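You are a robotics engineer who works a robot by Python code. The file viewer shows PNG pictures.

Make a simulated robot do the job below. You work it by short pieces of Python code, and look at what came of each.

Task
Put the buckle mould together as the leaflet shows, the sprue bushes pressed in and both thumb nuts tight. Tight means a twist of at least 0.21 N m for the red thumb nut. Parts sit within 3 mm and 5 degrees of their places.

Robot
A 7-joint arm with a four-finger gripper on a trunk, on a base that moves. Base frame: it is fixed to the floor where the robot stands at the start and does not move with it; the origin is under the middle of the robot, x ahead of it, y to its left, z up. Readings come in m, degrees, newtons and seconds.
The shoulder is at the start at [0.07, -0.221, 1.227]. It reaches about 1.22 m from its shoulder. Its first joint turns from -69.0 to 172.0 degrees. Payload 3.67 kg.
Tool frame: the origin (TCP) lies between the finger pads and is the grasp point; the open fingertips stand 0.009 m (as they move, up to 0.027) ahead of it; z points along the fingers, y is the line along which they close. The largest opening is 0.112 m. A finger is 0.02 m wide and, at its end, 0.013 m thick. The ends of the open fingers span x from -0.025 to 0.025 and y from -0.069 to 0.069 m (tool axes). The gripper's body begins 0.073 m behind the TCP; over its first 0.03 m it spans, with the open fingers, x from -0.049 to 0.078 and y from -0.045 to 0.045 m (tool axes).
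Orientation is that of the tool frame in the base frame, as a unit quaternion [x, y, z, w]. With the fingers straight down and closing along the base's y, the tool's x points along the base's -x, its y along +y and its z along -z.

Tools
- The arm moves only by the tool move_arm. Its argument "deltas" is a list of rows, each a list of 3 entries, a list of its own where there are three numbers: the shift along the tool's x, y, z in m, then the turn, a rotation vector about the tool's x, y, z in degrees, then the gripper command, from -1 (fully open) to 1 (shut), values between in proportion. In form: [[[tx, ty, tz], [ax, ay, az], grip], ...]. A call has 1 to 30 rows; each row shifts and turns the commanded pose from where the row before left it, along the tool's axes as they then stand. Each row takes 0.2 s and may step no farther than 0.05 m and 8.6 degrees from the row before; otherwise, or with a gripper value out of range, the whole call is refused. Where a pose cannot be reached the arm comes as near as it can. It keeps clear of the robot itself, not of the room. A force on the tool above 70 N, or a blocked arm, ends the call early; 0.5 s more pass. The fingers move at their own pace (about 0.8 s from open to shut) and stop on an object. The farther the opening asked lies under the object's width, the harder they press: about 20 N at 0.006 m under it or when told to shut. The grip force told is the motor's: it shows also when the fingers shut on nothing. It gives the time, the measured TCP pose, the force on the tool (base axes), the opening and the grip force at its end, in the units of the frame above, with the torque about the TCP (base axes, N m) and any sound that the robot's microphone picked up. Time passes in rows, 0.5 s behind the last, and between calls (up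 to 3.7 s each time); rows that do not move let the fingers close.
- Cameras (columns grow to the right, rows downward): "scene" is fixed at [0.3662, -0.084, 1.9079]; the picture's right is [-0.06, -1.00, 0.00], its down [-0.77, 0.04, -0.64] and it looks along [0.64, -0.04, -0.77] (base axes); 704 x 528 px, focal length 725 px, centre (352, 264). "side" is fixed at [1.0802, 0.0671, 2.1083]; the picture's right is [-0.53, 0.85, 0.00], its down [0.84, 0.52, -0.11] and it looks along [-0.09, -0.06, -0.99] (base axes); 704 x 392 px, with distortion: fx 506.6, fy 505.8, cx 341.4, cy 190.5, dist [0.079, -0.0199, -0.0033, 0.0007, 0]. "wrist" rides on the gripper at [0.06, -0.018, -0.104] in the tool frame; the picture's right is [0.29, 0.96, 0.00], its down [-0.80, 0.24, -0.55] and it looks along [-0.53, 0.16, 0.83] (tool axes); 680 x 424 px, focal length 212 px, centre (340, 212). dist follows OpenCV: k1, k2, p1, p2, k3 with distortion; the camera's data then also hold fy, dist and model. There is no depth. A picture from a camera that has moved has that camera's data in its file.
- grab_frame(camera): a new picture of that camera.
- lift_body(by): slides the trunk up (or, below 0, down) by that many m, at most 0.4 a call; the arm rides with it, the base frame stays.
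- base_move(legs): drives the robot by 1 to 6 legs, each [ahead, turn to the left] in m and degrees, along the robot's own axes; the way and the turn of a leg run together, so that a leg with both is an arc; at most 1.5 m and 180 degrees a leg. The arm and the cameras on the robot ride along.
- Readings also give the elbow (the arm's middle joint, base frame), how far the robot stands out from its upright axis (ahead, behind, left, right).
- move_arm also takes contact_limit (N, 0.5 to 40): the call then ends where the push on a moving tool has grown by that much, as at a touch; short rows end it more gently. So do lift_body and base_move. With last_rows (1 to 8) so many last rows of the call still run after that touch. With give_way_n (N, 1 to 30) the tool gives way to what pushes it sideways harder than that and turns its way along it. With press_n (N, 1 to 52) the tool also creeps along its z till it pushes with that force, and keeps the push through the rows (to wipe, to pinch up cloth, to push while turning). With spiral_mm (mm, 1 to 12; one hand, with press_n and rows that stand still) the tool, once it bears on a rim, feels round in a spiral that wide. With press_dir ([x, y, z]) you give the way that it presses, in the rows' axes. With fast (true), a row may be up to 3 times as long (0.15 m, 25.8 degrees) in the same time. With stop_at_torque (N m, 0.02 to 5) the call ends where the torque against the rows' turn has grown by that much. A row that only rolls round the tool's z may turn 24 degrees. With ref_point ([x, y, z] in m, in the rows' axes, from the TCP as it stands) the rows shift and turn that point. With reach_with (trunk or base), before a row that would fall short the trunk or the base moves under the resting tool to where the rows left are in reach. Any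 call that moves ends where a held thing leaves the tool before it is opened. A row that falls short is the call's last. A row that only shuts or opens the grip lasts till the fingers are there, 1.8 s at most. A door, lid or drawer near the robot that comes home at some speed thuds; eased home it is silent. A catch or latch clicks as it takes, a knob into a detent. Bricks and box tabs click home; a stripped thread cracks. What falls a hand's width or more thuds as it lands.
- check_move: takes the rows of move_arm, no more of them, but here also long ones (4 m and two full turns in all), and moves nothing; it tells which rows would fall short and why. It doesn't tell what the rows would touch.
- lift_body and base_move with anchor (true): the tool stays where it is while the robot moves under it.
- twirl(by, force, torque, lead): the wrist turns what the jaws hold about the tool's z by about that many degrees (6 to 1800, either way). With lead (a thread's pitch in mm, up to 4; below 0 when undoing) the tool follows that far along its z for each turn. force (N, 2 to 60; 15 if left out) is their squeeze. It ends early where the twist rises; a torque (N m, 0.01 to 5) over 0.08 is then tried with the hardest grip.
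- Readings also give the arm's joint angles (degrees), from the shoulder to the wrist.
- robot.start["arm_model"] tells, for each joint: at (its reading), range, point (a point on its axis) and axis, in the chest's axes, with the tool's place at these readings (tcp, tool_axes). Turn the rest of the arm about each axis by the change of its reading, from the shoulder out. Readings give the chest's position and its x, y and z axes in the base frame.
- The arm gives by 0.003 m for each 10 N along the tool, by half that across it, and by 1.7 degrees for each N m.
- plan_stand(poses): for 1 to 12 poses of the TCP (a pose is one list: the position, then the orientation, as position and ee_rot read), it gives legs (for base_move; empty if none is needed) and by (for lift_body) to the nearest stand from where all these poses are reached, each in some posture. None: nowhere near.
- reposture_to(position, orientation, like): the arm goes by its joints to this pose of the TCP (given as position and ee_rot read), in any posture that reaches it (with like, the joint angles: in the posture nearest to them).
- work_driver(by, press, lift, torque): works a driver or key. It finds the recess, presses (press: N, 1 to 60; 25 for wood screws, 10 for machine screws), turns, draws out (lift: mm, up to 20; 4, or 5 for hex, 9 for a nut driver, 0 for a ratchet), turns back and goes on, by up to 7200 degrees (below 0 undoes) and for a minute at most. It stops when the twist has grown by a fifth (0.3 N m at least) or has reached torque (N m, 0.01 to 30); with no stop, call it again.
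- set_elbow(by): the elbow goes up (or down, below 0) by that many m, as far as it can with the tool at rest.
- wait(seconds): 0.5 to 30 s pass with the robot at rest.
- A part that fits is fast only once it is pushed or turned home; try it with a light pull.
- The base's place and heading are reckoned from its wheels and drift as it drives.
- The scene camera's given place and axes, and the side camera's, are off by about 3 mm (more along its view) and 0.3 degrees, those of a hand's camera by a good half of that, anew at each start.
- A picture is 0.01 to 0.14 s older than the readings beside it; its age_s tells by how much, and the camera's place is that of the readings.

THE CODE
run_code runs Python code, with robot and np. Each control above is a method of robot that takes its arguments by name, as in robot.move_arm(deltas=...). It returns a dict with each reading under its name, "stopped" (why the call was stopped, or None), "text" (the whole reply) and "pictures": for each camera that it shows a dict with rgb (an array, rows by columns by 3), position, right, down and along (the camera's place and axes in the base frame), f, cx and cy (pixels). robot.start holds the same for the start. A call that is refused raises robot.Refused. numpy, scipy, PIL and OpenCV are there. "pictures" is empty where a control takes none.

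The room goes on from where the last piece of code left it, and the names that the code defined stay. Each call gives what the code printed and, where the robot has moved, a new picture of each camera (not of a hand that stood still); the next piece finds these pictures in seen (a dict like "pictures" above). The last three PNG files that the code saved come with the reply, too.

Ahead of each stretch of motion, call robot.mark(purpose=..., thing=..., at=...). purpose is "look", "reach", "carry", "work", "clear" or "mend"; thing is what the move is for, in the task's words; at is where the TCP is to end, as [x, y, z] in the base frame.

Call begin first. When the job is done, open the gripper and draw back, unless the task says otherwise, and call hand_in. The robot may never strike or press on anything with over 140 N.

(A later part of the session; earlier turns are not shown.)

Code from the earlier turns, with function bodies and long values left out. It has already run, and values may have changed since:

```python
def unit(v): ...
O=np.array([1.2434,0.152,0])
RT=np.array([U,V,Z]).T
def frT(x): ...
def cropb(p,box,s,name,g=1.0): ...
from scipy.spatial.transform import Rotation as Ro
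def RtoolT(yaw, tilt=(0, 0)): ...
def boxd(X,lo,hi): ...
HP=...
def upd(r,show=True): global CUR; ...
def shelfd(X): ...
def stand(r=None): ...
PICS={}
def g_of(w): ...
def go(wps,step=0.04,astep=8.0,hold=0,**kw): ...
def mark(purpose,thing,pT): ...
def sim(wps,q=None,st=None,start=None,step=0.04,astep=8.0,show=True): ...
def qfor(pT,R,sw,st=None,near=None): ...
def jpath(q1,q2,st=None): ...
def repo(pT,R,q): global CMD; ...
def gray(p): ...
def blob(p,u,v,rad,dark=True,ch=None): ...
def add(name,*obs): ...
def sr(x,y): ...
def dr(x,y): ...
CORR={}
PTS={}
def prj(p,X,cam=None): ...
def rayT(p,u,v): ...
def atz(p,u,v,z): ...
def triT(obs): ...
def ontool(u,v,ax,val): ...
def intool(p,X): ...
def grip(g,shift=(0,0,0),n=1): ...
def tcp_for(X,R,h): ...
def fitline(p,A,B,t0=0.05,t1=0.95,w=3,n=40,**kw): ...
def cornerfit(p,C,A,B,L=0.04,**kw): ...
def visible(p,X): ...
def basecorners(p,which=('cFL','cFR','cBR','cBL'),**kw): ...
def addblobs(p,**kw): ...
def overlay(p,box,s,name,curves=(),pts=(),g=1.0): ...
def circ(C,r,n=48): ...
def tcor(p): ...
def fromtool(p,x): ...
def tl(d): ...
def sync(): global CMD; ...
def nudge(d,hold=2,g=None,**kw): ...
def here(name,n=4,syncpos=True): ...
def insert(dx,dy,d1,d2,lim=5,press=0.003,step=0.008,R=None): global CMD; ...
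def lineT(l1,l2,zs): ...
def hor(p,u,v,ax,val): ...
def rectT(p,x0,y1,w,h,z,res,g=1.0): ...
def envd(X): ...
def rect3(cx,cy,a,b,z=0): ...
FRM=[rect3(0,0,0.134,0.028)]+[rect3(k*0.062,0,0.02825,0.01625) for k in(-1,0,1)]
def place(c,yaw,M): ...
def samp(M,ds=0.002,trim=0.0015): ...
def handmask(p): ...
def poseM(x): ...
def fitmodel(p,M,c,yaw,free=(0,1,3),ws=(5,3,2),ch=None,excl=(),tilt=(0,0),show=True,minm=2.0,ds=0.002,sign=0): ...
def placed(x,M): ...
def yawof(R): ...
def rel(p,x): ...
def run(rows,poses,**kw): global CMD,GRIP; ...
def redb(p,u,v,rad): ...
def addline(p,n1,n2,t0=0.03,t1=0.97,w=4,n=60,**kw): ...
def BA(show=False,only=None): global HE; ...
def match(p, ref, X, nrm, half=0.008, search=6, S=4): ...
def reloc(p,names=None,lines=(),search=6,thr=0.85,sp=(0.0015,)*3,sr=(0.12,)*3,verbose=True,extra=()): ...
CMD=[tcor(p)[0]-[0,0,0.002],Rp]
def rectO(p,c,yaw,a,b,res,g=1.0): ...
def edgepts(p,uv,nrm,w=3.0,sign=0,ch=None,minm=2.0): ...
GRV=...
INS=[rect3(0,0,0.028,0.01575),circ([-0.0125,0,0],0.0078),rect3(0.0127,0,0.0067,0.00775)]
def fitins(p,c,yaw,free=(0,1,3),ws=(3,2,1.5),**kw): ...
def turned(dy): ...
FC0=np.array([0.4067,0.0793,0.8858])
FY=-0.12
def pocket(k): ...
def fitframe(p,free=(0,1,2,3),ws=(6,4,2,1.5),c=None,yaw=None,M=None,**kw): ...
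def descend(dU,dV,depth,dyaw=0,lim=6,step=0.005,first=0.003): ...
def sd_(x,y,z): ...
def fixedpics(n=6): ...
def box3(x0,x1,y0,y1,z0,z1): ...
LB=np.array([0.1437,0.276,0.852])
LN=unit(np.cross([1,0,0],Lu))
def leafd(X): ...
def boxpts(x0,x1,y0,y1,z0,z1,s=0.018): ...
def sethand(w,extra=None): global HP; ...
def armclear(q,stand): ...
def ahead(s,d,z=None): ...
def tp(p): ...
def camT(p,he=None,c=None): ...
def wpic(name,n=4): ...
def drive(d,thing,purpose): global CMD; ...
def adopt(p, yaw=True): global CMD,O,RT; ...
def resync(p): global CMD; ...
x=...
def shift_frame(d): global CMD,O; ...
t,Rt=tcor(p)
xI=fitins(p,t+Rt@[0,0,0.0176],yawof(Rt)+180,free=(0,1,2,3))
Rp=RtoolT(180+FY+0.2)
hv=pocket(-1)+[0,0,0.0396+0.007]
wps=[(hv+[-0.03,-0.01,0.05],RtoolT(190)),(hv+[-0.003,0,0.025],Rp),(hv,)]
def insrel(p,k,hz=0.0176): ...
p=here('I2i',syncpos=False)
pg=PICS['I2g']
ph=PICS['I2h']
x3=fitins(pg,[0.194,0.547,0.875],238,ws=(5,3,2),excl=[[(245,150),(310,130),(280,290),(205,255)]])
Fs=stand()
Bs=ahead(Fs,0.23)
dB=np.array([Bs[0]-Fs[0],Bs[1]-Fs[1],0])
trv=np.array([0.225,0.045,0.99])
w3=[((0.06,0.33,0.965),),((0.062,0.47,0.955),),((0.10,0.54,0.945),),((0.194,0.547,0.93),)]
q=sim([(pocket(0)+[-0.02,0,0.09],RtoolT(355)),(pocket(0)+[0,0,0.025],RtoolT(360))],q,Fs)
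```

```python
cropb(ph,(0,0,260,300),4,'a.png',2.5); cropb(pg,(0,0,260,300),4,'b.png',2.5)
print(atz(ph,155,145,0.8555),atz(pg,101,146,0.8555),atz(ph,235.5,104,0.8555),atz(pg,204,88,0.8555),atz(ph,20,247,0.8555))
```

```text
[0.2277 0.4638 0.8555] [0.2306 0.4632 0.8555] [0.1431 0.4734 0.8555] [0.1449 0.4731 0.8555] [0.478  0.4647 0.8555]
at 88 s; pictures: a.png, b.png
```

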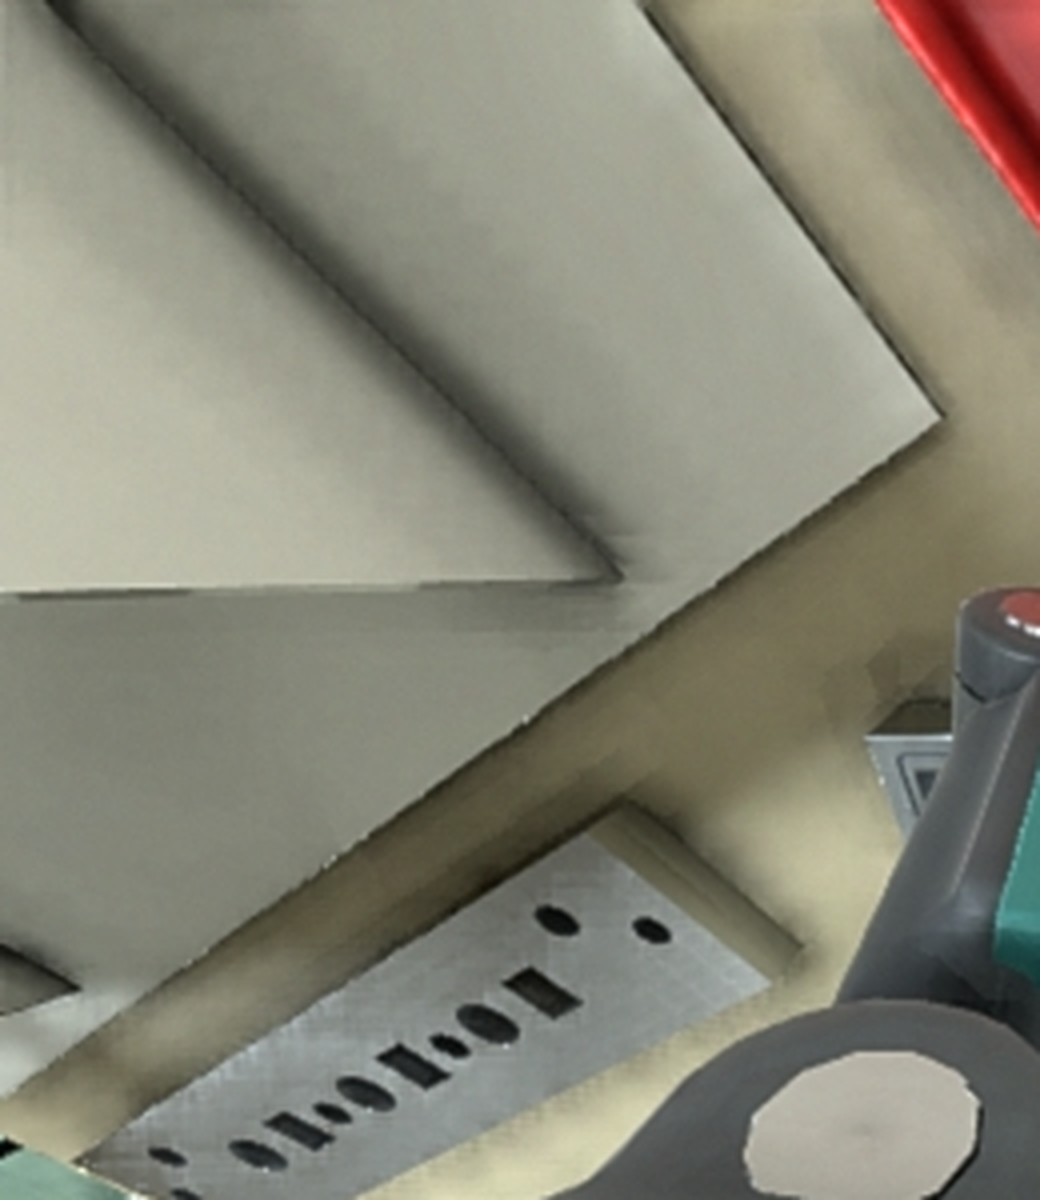

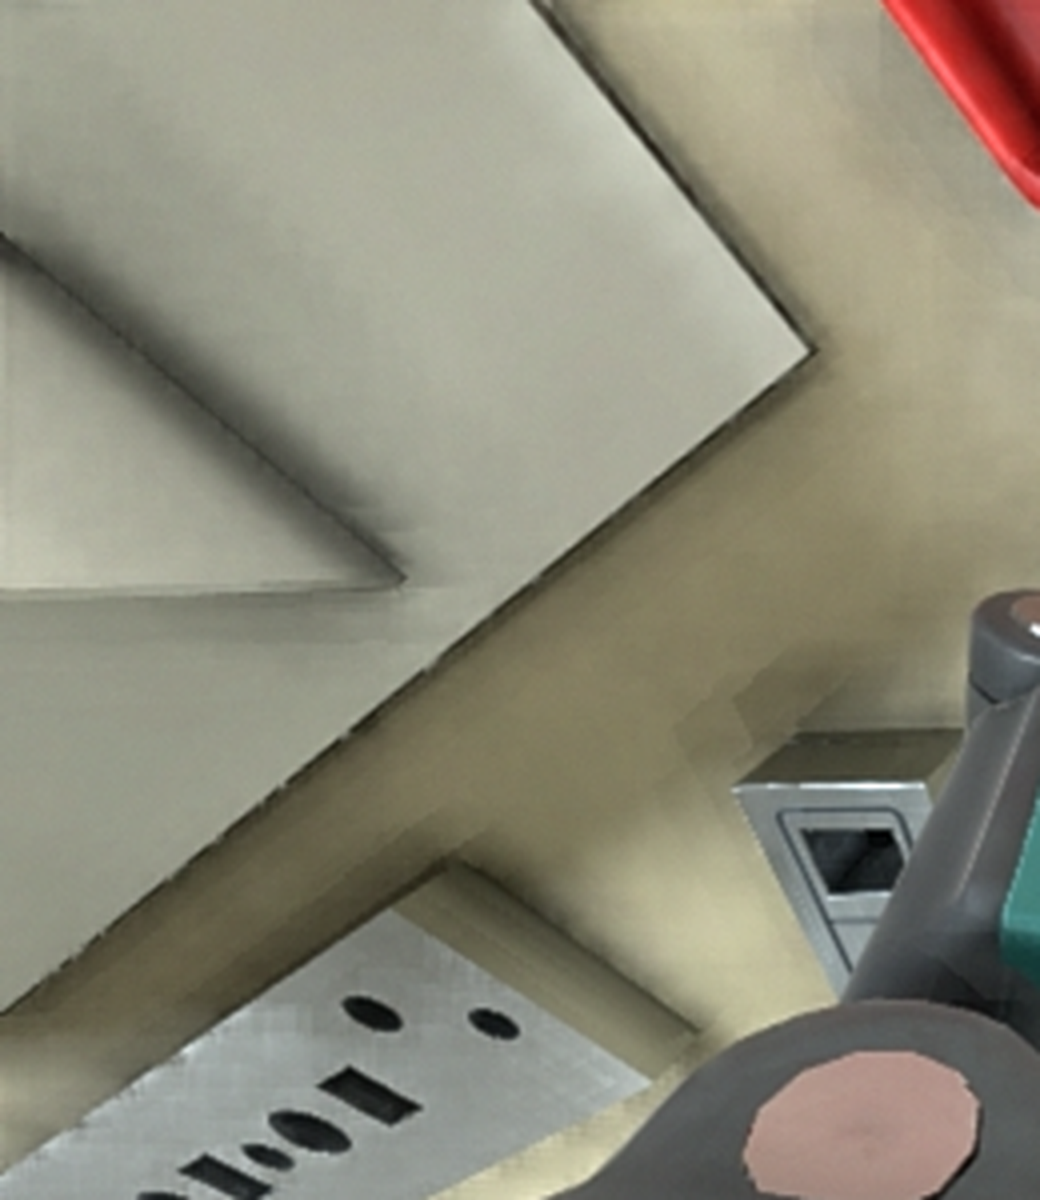

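```python
print(hor(ph,0,149,0,0.228),hor(pg,0,149.5,0,0.2306),hor(ph,70,147.3,0,0.228))
e1=hor(ph,0,149,0,0.228); sl=(0.464-e1[1])/(e1[2]-0.8555); print(sl)
def strutd(X):
    n=unit([1,sl]); d=np.maximum((X[...,1]-0.464)*n[0]+(X[...,2]-0.8555)*n[1],0); fr=np.maximum((X-LB)@LN,0) if LN[1]<0 else np.maximum(-(X-LB)@LN,0)
    du=np.minimum(np.abs(X[...,0]-0.229),np.abs(X[...,0]-0.479)); return np.sqrt(du**2+np.maximum(d,fr)**2)-0.002
def envd(X):
    return dict(lw=X[...,0]+0.033,rw=0.636-X[...,1],door=boxd(X,[-1,-1.1,0],[0.11,-0.125,2.2]),handle=boxd(X,[0,-0.37,1.0],[0.16,-0.23,1.08]),rack=boxd(X,[0.616,0.155,0],[1.6,0.7,2.2]),
       leaf=leafd(X),strut=strutd(X),shelf=shelfd(X),opp=boxd(X,[-1,-2,0],[0.63,-1.07,2.2]))
q=sim([(tl([0,0,-0.045]),),(tl([0,0,-0.075])+[-0.03,-0.005,0],RtoolT(190)),(trv,RtoolT(232))])
w3=[((0.058,0.33,0.962),),((0.06,0.475,0.955),),((0.10,0.545,0.945),),((0.1955,0.5455,0.93),RtoolT(242))]
for w in w3+[((0.1955,0.5455,0.892),)]: q=sim([w],q,Bs)
X=HP@RtoolT(242).T+[0.1955,0.5455,0.892]; print(strutd(X).min())
```

```text
[0.228  0.4406 0.9341] [0.2306 0.4517 0.8946] [0.228  0.4482 0.9085]
0.29739754563002124
sim n=9 arm 160 door hand 121 door lim 29 sw 14 [137.   7.  14. 106. -25. -35. 108.]
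sim n=5 arm 31 shelf hand 35 lw lim 31 sw 17 [129.  12.  12.  92. -27. -42. 101.]
sim n=5 arm 29 shelf hand 25 leaf lim 36 sw 21 [119.  18.  14.  70. -27. -53.  90.]
sim n=4 arm 35 strut hand 37 rw lim 41 sw 22 [115.  22.  14.  62. -27. -57.  83.]
sim n=4 arm 34 strut hand 34 leaf lim 46 sw 25 [120.  29.  12.  72. -32. -52.  73.]
sim n=1 arm 28 leaf hand 36 rw lim 52 sw 24 [117.  29.  12.  71. -32. -49.  73.]
0.040696283562851376
at 88 s; pictures: none, as the robot has not moved
```

```python
mark('clear','insert',tl([0,0,-0.045])); r=grip(g_of(0.048),(0,0,-0.001),n=0)
mark('reach','insert',trv); r=go([(tl([0,0,-0.045]),),(tl([0,0,-0.075])+[-0.03,-0.005,0],RtoolT(190)),(trv,RtoolT(232))],step=0.04)
r=drive(0.23,'insert','reach'); p=here('T4',syncpos=False)
x=fitframe(p,free=(0,1,3),ws=(9,6,4,2)); overlay(p,(0,0,400,320),3,'a.png',placed(x,FRM)); print(x[:3]-FC0)
```

```text
t 88.8 stop None pos [ 0.9925 -0.0982  0.9126] F [0.2, -0.3, 0.1] T [0.01, 0.01, -0.02] w 0.0479 0.0 q [135.2, 5.5, -1.4, 114.2, -8.8, -21.0, 136.6] sw 3
   T [0.3492 0.0805 0.9126] err mm [1.1 1.3 0.2] deg [ 0.05 -0.25 -0.36] FT [-0.   0.4  0.1] TT [-0.01 -0.   -0.02] chestz 1.2278 []
t 90.9 stop None pos [ 1.0798 -0.0031  0.99  ] F [-0.2, -1.0, 1.1] T [0.0, 0.0, 0.0] w 0.0479 0.0 q [137.5, 6.6, 13.3, 106.3, -24.8, -35.2, 107.6] sw 14
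   T [0.2249 0.0454 0.99  ] err mm [-0.1  0.4  0. ] deg [ 0.27 -0.19  0.01] FT [0.7 0.7 1.1] TT [0. 0. 0.] chestz 1.2277 []
t 92.8 stop None pos [ 1.2976 -0.0637  0.9919] F [-0.7, -0.4, 0.6] T [0.0, -0.06, -0.04] w 0.0479 0.1 q [137.5, 6.5, 13.3, 106.3, -24.8, -35.2, 107.7] sw 14
   stand [  0.4564  -0.4229 133.3724   1.2269] []
   pic pose [0.0712 0.2093 0.9926] minus cmd [ 1.6 -1.4  2.6]
fit [0.4107 0.0783 0.8858] yaw 0.43 tilt [0. 0.] inl 140/147 rms 0.18 sd [0.09 0.08 0.87]
[ 0.004 -0.001  0.   ]
at 93 s; pictures: scene, wrist, side, a.png
```

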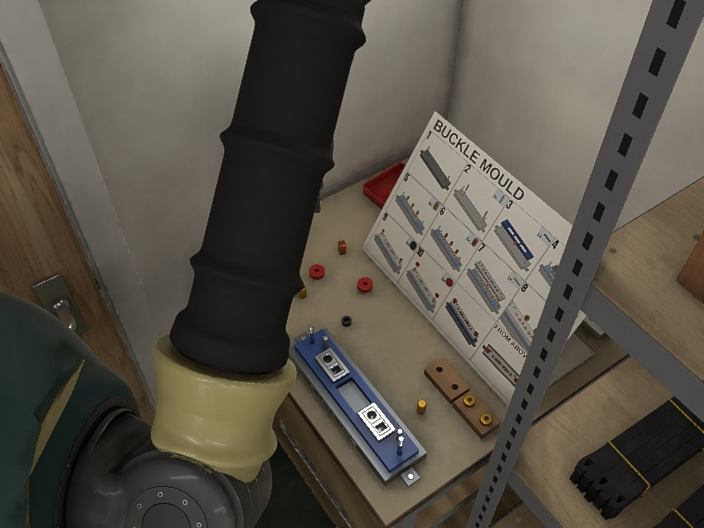

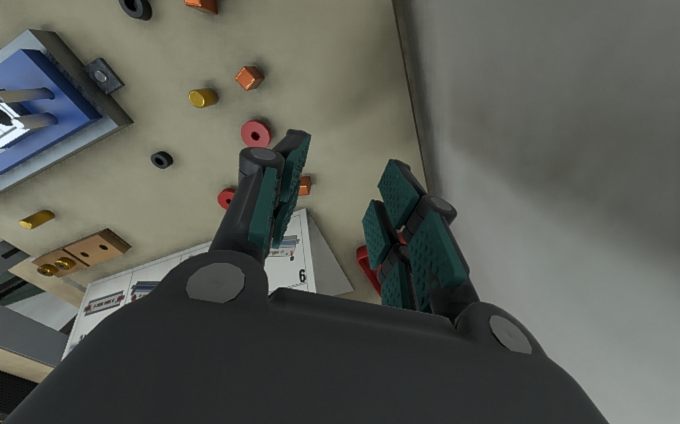

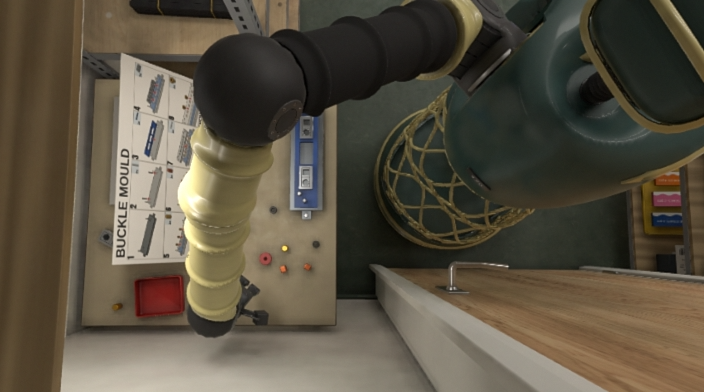

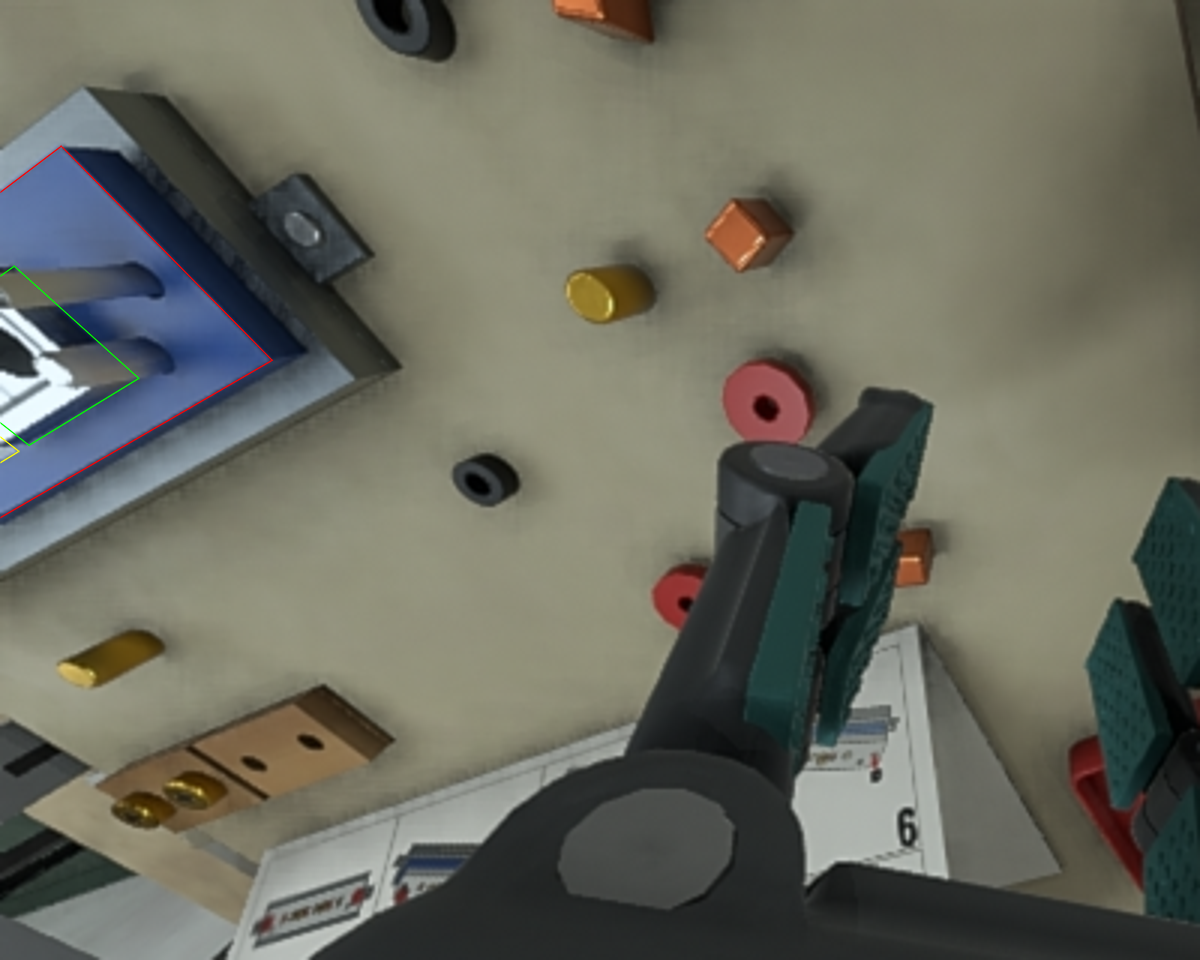

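```python
def blobs_ex(p,**kw):
    ex=[]
    for n,rad in kw.items():
        u,v=prj(p,PTS[n])[0]; ex.append((n,*blob(p,u,v,rad,ch=[1,0,0] if n.startswith('nut') else None)[1:]))
    return ex
CORR[id(p)]=np.array([-0.003,0.001,0,0,0,0])
obs=reloc(p,search=5,thr=0.8,sp=(0.006,0.006,0.0015),sr=(0.12,0.12,0.5),extra=blobs_ex(p,sp1=6,nut1=8,hole1=6),lines=[('cBL','cBR',0.02,0.4),('cFL','cBL',0.03,0.97)])
adopt(p); CMD[0]=tcor(p)[0].copy()
print(sim(w3))
if np.abs(CORR[id(p)][:2]).max()<0.008:
    mark('reach','insert',w3[-1][0]); r=go(w3,step=0.035); p=here('I3h',syncpos=False)
    x=fitins(p,x3[:3],242,ws=(8,5,3,2)); rel(p,x); overlay(p,(180,60,480,300),4,'a.png',placed(x,INS+GRV),g=1.6)
```

```text
line cBL cBR 60 [-0.09 -0.18 -0.27 -0.35]
line cFL cBL 38 [-0.56 -0.48 -0.39 -0.29]
reloc [-2.5  3.7  0.1] [-0.06  0.13 -0.28] sd [0.39 0.38 0.65] sp1:0.4 nut1:0.1 hole1:0.3 nut1:0.2 hole1:0.4 lfg2:2.4 lfg0:2.1 
   tool at [0.0687 0.213  0.9927]
sim n=13 arm 31 shelf hand 26 leaf lim 30 sw 24 [120.  29.  12.  72. -32. -51.  73.]
[120.0957  28.7504  11.6898  72.021  -31.7584 -51.4213  72.5838]
t 96.1 stop None pos [ 1.3661 -0.4133  0.9292] F [0.3, 0.4, 0.4] T [0.01, 0.01, 0.0] w 0.0479 0.0 q [119.9, 28.5, 11.4, 71.8, -31.4, -51.3, 72.3] sw 24
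   T [0.1957 0.5479 0.9292] err mm [ 0.2  2.4 -0.8] deg [ 0.14 -0.08  0.02] FT [-0.5 -0.2  0.4] TT [-0.01 -0.    0.  ] chestz 1.2285 []
   pic pose [0.1961 0.5462 0.9282] minus cmd [ 0.6  0.7 -1.8]
fit [0.1938 0.5461 0.875 ] yaw 241.93 tilt [0. 0.] inl 130/130 rms 0.19 sd [0.05 0.08 2.88]
   in tool [0.0013 0.0021 0.0532] x-axis [ 1.      0.0044 -0.0005] z-axis [-0.0005 -0.0016 -1.    ] tool yaw 242.19 tool z [ 0.0016 -0.0003 -1.    ]
at 96 s; pictures: scene, wrist, side, a.png
```

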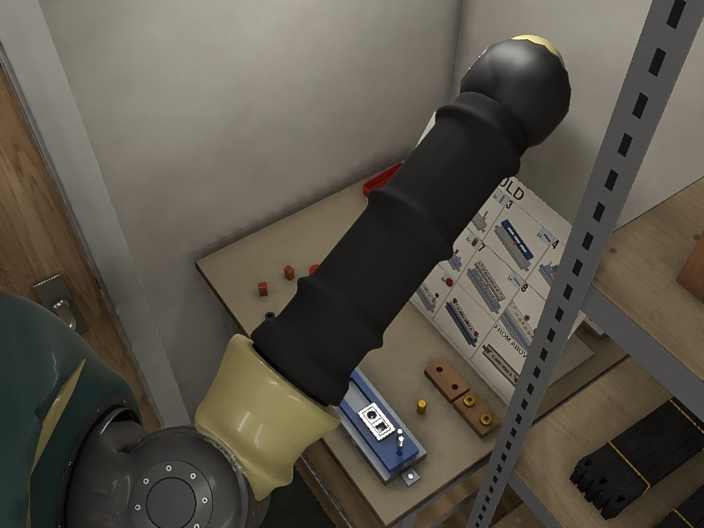

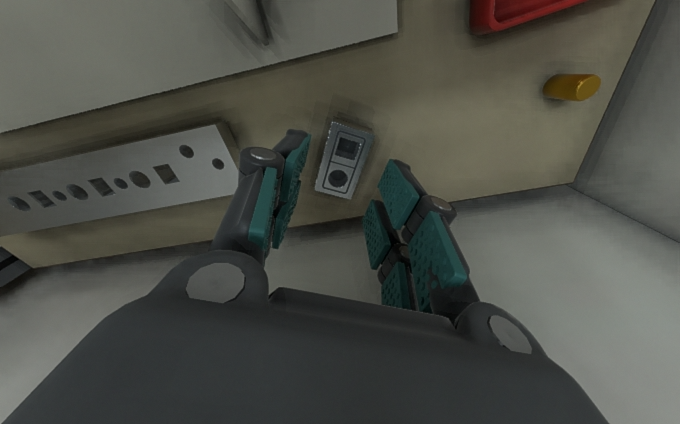

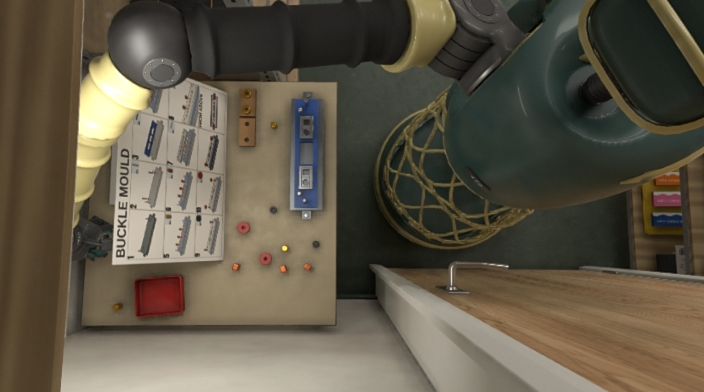

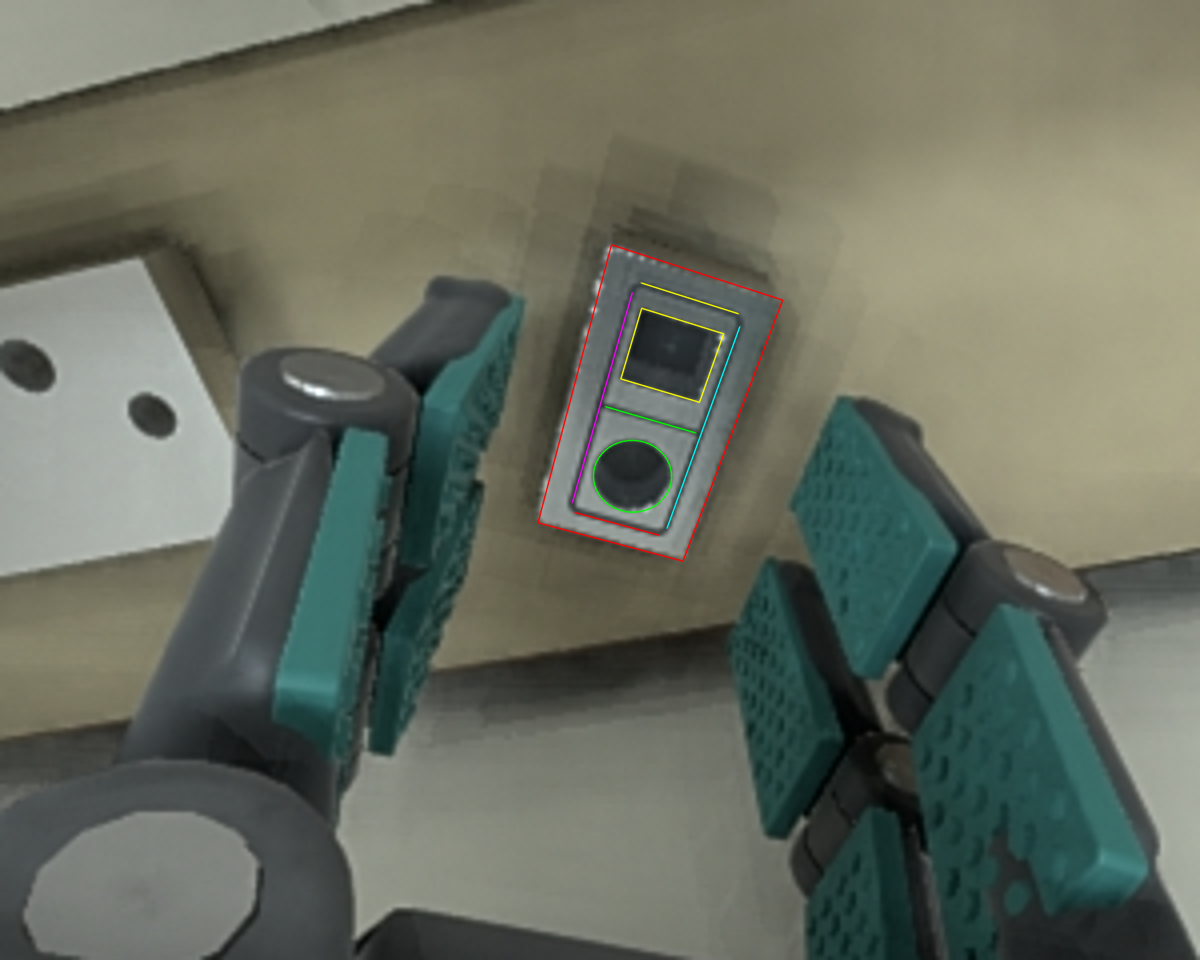

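```python
xI=fitins(p,x[:3],242,free=(0,1,2,3)); h,Rr=rel(p,xI)
tgt=tl([h[0]*0.8,h[1]*0.8,h[2]-0.018]); mark('reach','insert',tgt)
r=go([(tgt+[0,0,0.018],),(tgt,)],step=0.02); p=here('I3g',syncpos=False)
xI=fitins(p,xI[:3],np.degrees(xI[3]),free=(0,1,2,3),ws=(4,3,2,1.5)); h,Rr=rel(p,xI)
if abs(h[2]-0.018)<0.003 and np.abs(h[:2]).max()<0.003:
    r=grip(1,(h[0]*0.8,h[1]*0.8,(h[2]-0.0178)*0.8),n=0)
```

```text
fit [0.1938 0.5466 0.8738] yaw 241.94 tilt [0. 0.] inl 130/130 rms 0.13 sd [0.05 0.16 0.42 3.63]
   in tool [0.0008 0.0023 0.0544] x-axis [ 1.      0.0044 -0.0005] z-axis [-0.0005 -0.0016 -1.    ] tool yaw 242.19 tool z [ 0.0016 -0.0003 -1.    ]
t 97.2 stop None pos [ 1.3685 -0.4103  0.8931] F [-0.3, 0.1, -0.1] T [0.01, -0.01, 0.01] w 0.0479 0.1 q [116.8, 28.0, 11.5, 70.5, -30.8, -49.4, 71.9] sw 23
   T [0.1921 0.5466 0.8931] err mm [-1.5  0.9 -0.5] deg [ 0.14 -0.08  0.02] FT [ 0.2 -0.2 -0.1] TT [-0.    0.01  0.01] chestz 1.2286 []
   pic pose [0.1922 0.5461 0.8932] minus cmd [-1.4  0.4 -0.3]
fit [0.1927 0.546  0.8741] yaw 241.94 tilt [0. 0.] inl 130/130 rms 0.14 sd [0.05 0.15 0.3  3.02]
   in tool [-0.0001 -0.0004  0.0191] x-axis [ 1.      0.0037 -0.0026] z-axis [-0.0026 -0.0026 -1.    ] tool yaw 242.15 tool z [ 0.0035  0.0011 -1.    ]
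t 97.9 stop None pos [ 1.3689 -0.4118  0.8918] F [0.0, -1.1, 1.3] T [-0.02, 0.03, -0.01] w 0.032 20.1 q [116.7, 28.0, 11.5, 70.3, -30.7, -49.5, 71.8] sw 23
   T [0.1926 0.5481 0.8918] err mm [-1.4  2.5 -0.7] deg [ 0.03 -0.11  0.1 ] FT [0.6 0.9 1.3] TT [ 0.   -0.04 -0.01] chestz 1.2286 []
at 98 s; pictures: scene, wrist, side
```

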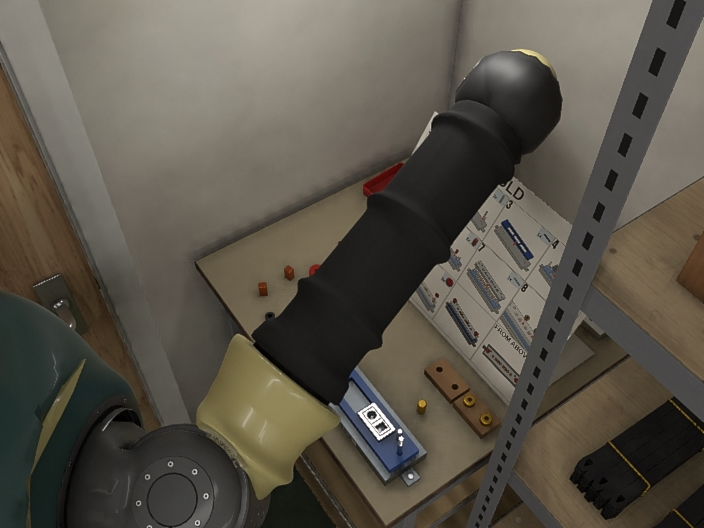

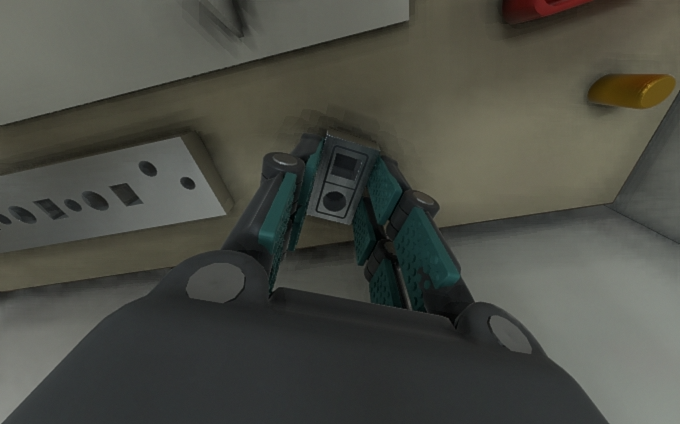

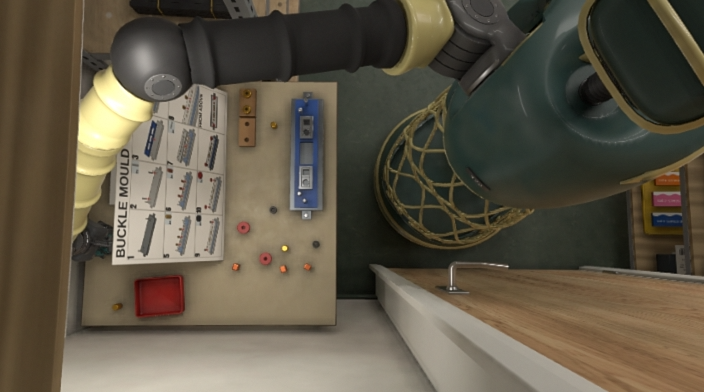

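```python
wps=[(tl([0,0,-0.03]),),((0.17,0.546,0.935),),((0.10,0.545,0.948),RtoolT(232)),((0.06,0.475,0.957),),((0.058,0.33,0.965),),((0.07,0.21,0.992),)]
sim(wps); mark('carry','insert',wps[-1][0]); r=go(wps,step=0.035)
if r['stopped'] is None:
    r=drive(-0.23,'insert','carry'); p=here('T5',syncpos=False)
    x=fitframe(p,free=(0,1,3),ws=(9,6,4,2)); overlay(p,(100,60,500,320),3,'a.png',placed(x,FRM)); print(x[:3]-FC0)
    Rp=RtoolT(360+FY+0.25); hv=pocket(0)+[0,0,0.0396+0.03]; qh=qfor(hv,Rp,6); print(qh); jpath(np.array(CUR['joint angles']),qh)
```

```text
sim n=13 arm 30 shelf hand 25 leaf lim 29 sw 13 [138.   6.  13. 107. -24. -35. 107.]
t 101.4 stop None pos [ 1.2948 -0.0628  0.9899] F [0.5, 0.3, -2.2] T [0.01, 0.0, -0.01] w 0.032 20.0 q [137.8, 6.4, 13.1, 106.8, -24.3, -34.9, 107.2] sw 13
   T [0.0707 0.2128 0.9899] err mm [ 0.7  2.8 -2.1] deg [ 0.13 -0.09 -0.12] FT [-0.6  0.  -2.2] TT [-0.01  0.01 -0.01] chestz 1.2266 []
t 103.4 stop None pos [ 1.0796 -0.0035  0.991 ] F [0.0, 1.1, -2.4] T [0.01, 0.01, 0.03] w 0.032 19.9 q [137.7, 6.4, 13.1, 106.8, -24.3, -34.9, 107.2] sw 13
   stand [  0.6018  -0.5848 133.0239   1.2267] []
   pic pose [0.2208 0.0469 0.9899] minus cmd [-0.8  2.1 -2.1]
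fit [0.4    0.0806 0.8858] yaw 0.35 tilt [0. 0.] inl 253/421 rms 0.28 sd [0.12 0.06 0.94]
[-0.0067  0.0013  0.    ]
[142.5894  10.6945  -4.0513 120.8367 -16.3801 -21.665  -41.5857]
jpath (np.float64(0.15199985760741266), 'rack') (np.float64(0.12221596885531684), 'door')
[[0.222 0.048 0.989]
 [0.259 0.058 0.98 ]
 [0.295 0.067 0.973]
 [0.332 0.074 0.966]
 [0.369 0.078 0.961]
 [0.407 0.079 0.956]]
at 103 s; pictures: scene, wrist, side, a.png
```

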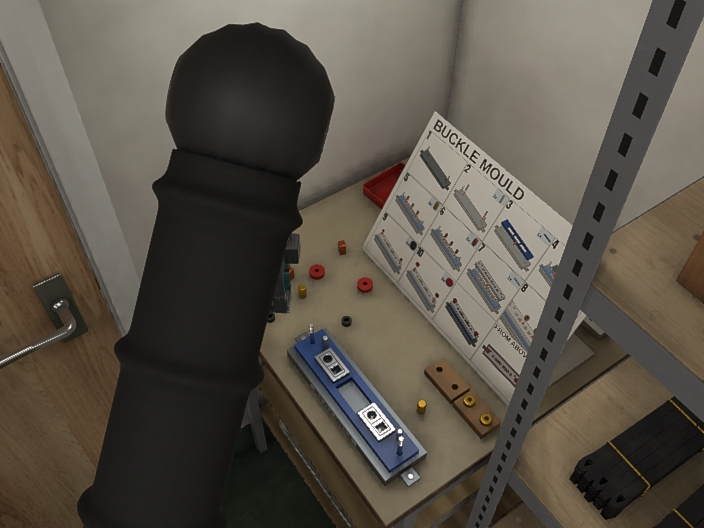

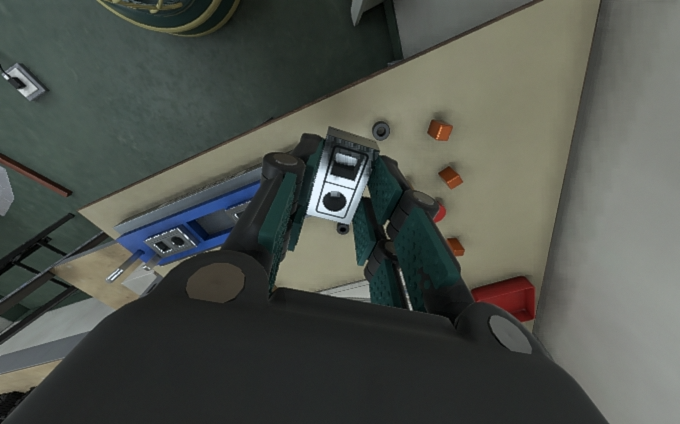

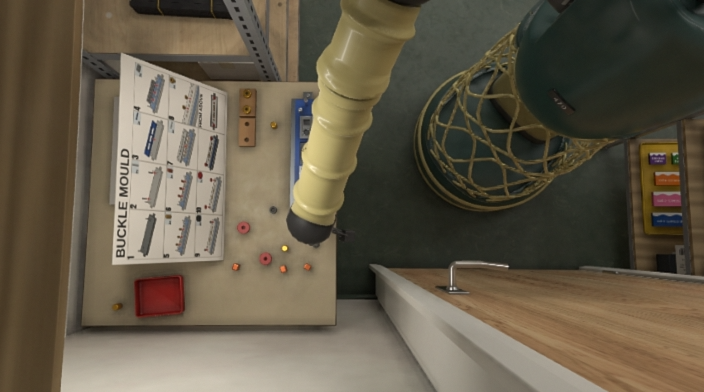

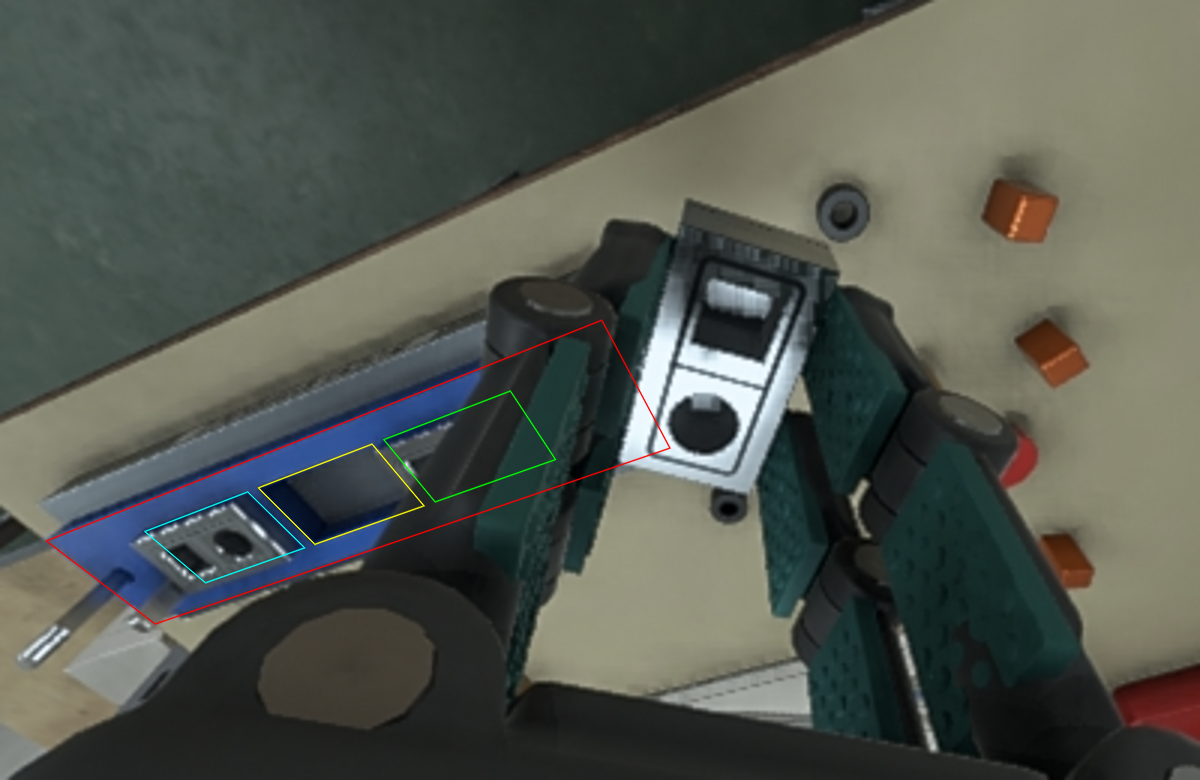

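```python
def set_frame(x):
    # the frame (blue) shows at x in the present table frame: re-seat the table frame so that it shows at FC0,FY
    global O,RT,CMD
    dy=x[3]-np.radians(FY); Rz=Ro.from_rotvec([0,0,dy]).as_matrix(); c=np.array([x[0],x[1],0]); f=np.array([FC0[0],FC0[1],0])
    Bc=frT(c); RT=RT@Rz; O=Bc-RT@f; CMD=[Rz.T@(CMD[0]-c)+f,Rz.T@CMD[1]]
x[3]=np.radians(0.25); set_frame(x)
hv=pocket(0)+[0,0,0.1]; qh=qfor(hv,Rp,6); jpath(np.array(CUR['joint angles']),qh)
mark('carry','insert',hv); r=repo(hv,Rp,qh); p=here('I3p0',syncpos=False); d,dy=insrel(p,0)
```

```text
jpath (np.float64(0.15443378417222925), 'rack') (np.float64(0.12584079738302906), 'door')
[[0.229 0.048 0.989]
 [0.264 0.058 0.987]
 [0.3   0.067 0.986]
 [0.336 0.073 0.986]
 [0.371 0.077 0.986]
 [0.407 0.079 0.986]]
t 108.6 stop None pos [ 0.9451 -0.1251  0.9852] F [0.0, 0.0, -2.5] T [-0.03, 0.01, 0.0] w 0.032 19.2 q [145.6, 10.4, -3.7, 120.8, -15.7, -24.8, -42.0] sw 6
   T [0.4071 0.0793 0.9852] err [ 0.4 -0.  -0.6] [ 0.11 -0.03 -0.15] elbow [ 0.575 -0.085  1.628] [0.4244, 0.3319, 1.2266]
   pic pose [0.4059 0.0782 0.9862] minus cmd [-0.8 -1.1  0.4]
fit [0.4066 0.0804 0.8866] yaw -0.30 tilt [0. 0.] inl 228/339 rms 0.19 sd [0.07 0.05 0.15 0.67]
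fit [0.4064 0.0779 0.968 ] yaw -0.18 tilt [0. 0.] inl 130/130 rms 0.18 sd [0.21 0.07 0.4  3.54]
   in tool [0.0005 0.0004 0.0182] x-axis [ 1.      0.0046 -0.0003] z-axis [-0.0003 -0.0005 -1.    ] tool yaw 0.08 tool z [-0.0003  0.0005 -1.    ]
pocket-insert mm [  0.23   2.57 -81.4 ] dyaw -0.12
at 109 s; pictures: scene, wrist, side, a.png
```

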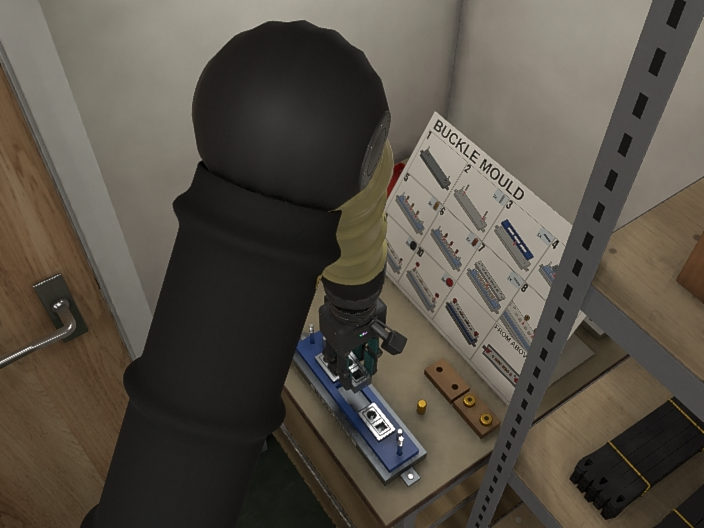

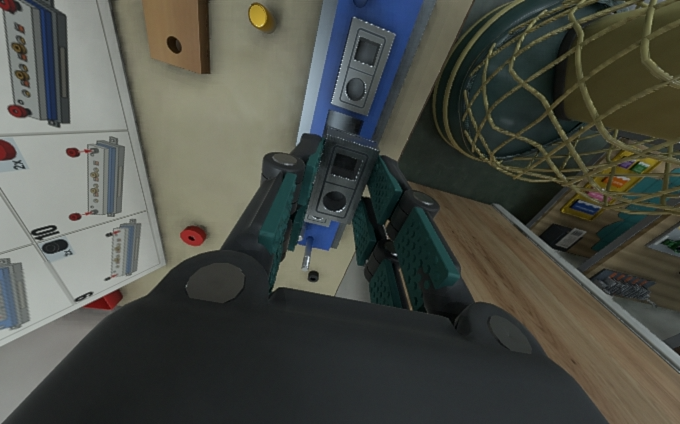

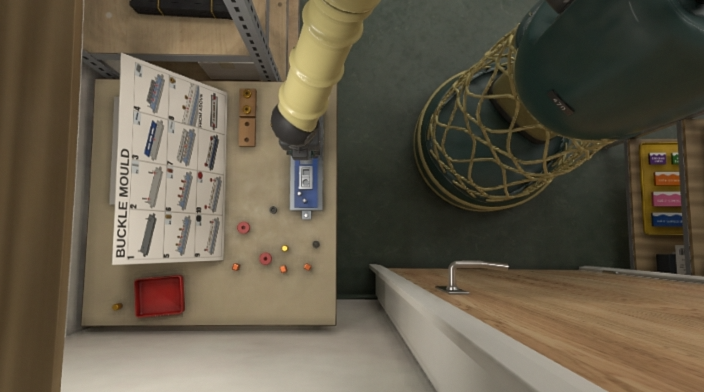

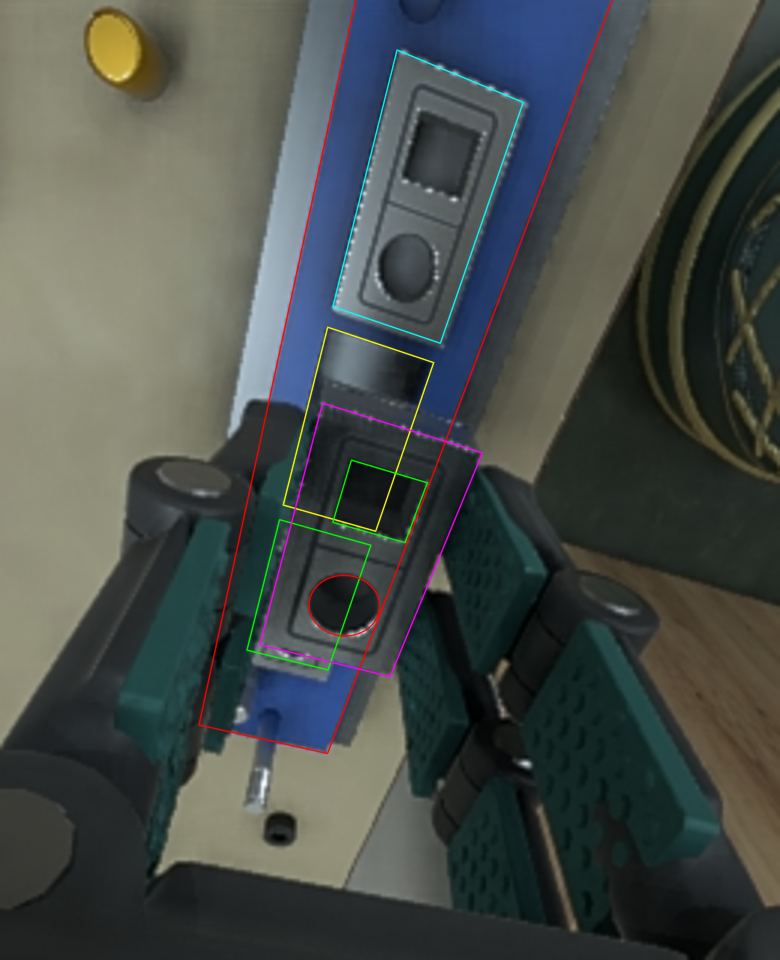

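```python
tgt=CMD[0]+[0.0002,0.002,-0.0535]; mark('carry','insert',tgt); r=go([(tgt+[0,0,0.025],turned(-0.1)),(tgt,)],step=0.025); p=here('I3p',syncpos=False)
def refs(p,ks=(-1,1),z=0.8948,free=(0,1,2,3),ws=(4,3,2,1.5),excl=()):
    M=[m+[k*0.062,0,0] for k in ks for m in GRV]
    return fitmodel(p,M,np.array([FC0[0],FC0[1],z]),FY,free=free,ws=ws,ch='v',ds=0.001,excl=excl)
d,dy=insrel(p,0,0.018); xr=refs(p)
t,Rt=tcor(p); xI=fitins(p,t+Rt@[0,0,0.018],0,free=(0,1,2,3)); print('neighbours-insert',((xr[:3]-xI[:3])*1e3).round(2),np.degrees(xr[3]-xI[3]))
overlay(p,(220,0,480,320),3,'b.png',placed(xr,[m+[k*0.062,0,0] for k in (-1,1) for m in GRV]))
```

```text
t 109.7 stop None pos [ 0.9445 -0.1261  0.9319] F [0.5, -0.7, -2.4] T [0.05, 0.02, 0.0] w 0.032 19.9 q [139.8, 10.3, -3.8, 120.1, -16.2, -19.7, -41.6] sw 5
   T [0.4082 0.0798 0.9319] err mm [ 1.3 -1.5 -0.4] deg [ 0.11 -0.03 -0.05] FT [-0.   0.9 -2.4] TT [-0.05  0.01  0.  ] chestz 1.2267 []
   pic pose [0.4071 0.0807 0.9327] minus cmd [ 0.2 -0.6  0.4]
fit [0.4049 0.0814 0.8855] yaw -0.17 tilt [0. 0.] inl 283/361 rms 0.29 sd [0.09 0.03 0.14 0.41]
fit [0.4077 0.0803 0.9145] yaw -0.15 tilt [0. 0.] inl 130/130 rms 0.19 sd [0.24 0.08 0.48 3.79]
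   in tool [0.0005 0.0004 0.0183] x-axis [1.     0.0051 0.0029] z-axis [ 0.0029 -0.0008 -1.    ] tool yaw 0.14 tool z [ 0.0029  0.0008 -1.    ]
pocket-insert mm [ -2.75   1.07 -28.96] dyaw -0.02
fit [0.4065 0.0812 0.8945] yaw -0.33 tilt [0. 0.] inl 244/244 rms 0.15 sd [0.03 0.03 0.09 0.52]
fit [0.4077 0.0803 0.9145] yaw -0.15 tilt [0. 0.] inl 130/130 rms 0.19 sd [0.24 0.08 0.48 3.79]
neighbours-insert [ -1.23   0.82 -19.95] -0.17881063065583536
at 110 s; pictures: scene, wrist, side, a.png, b.png
```

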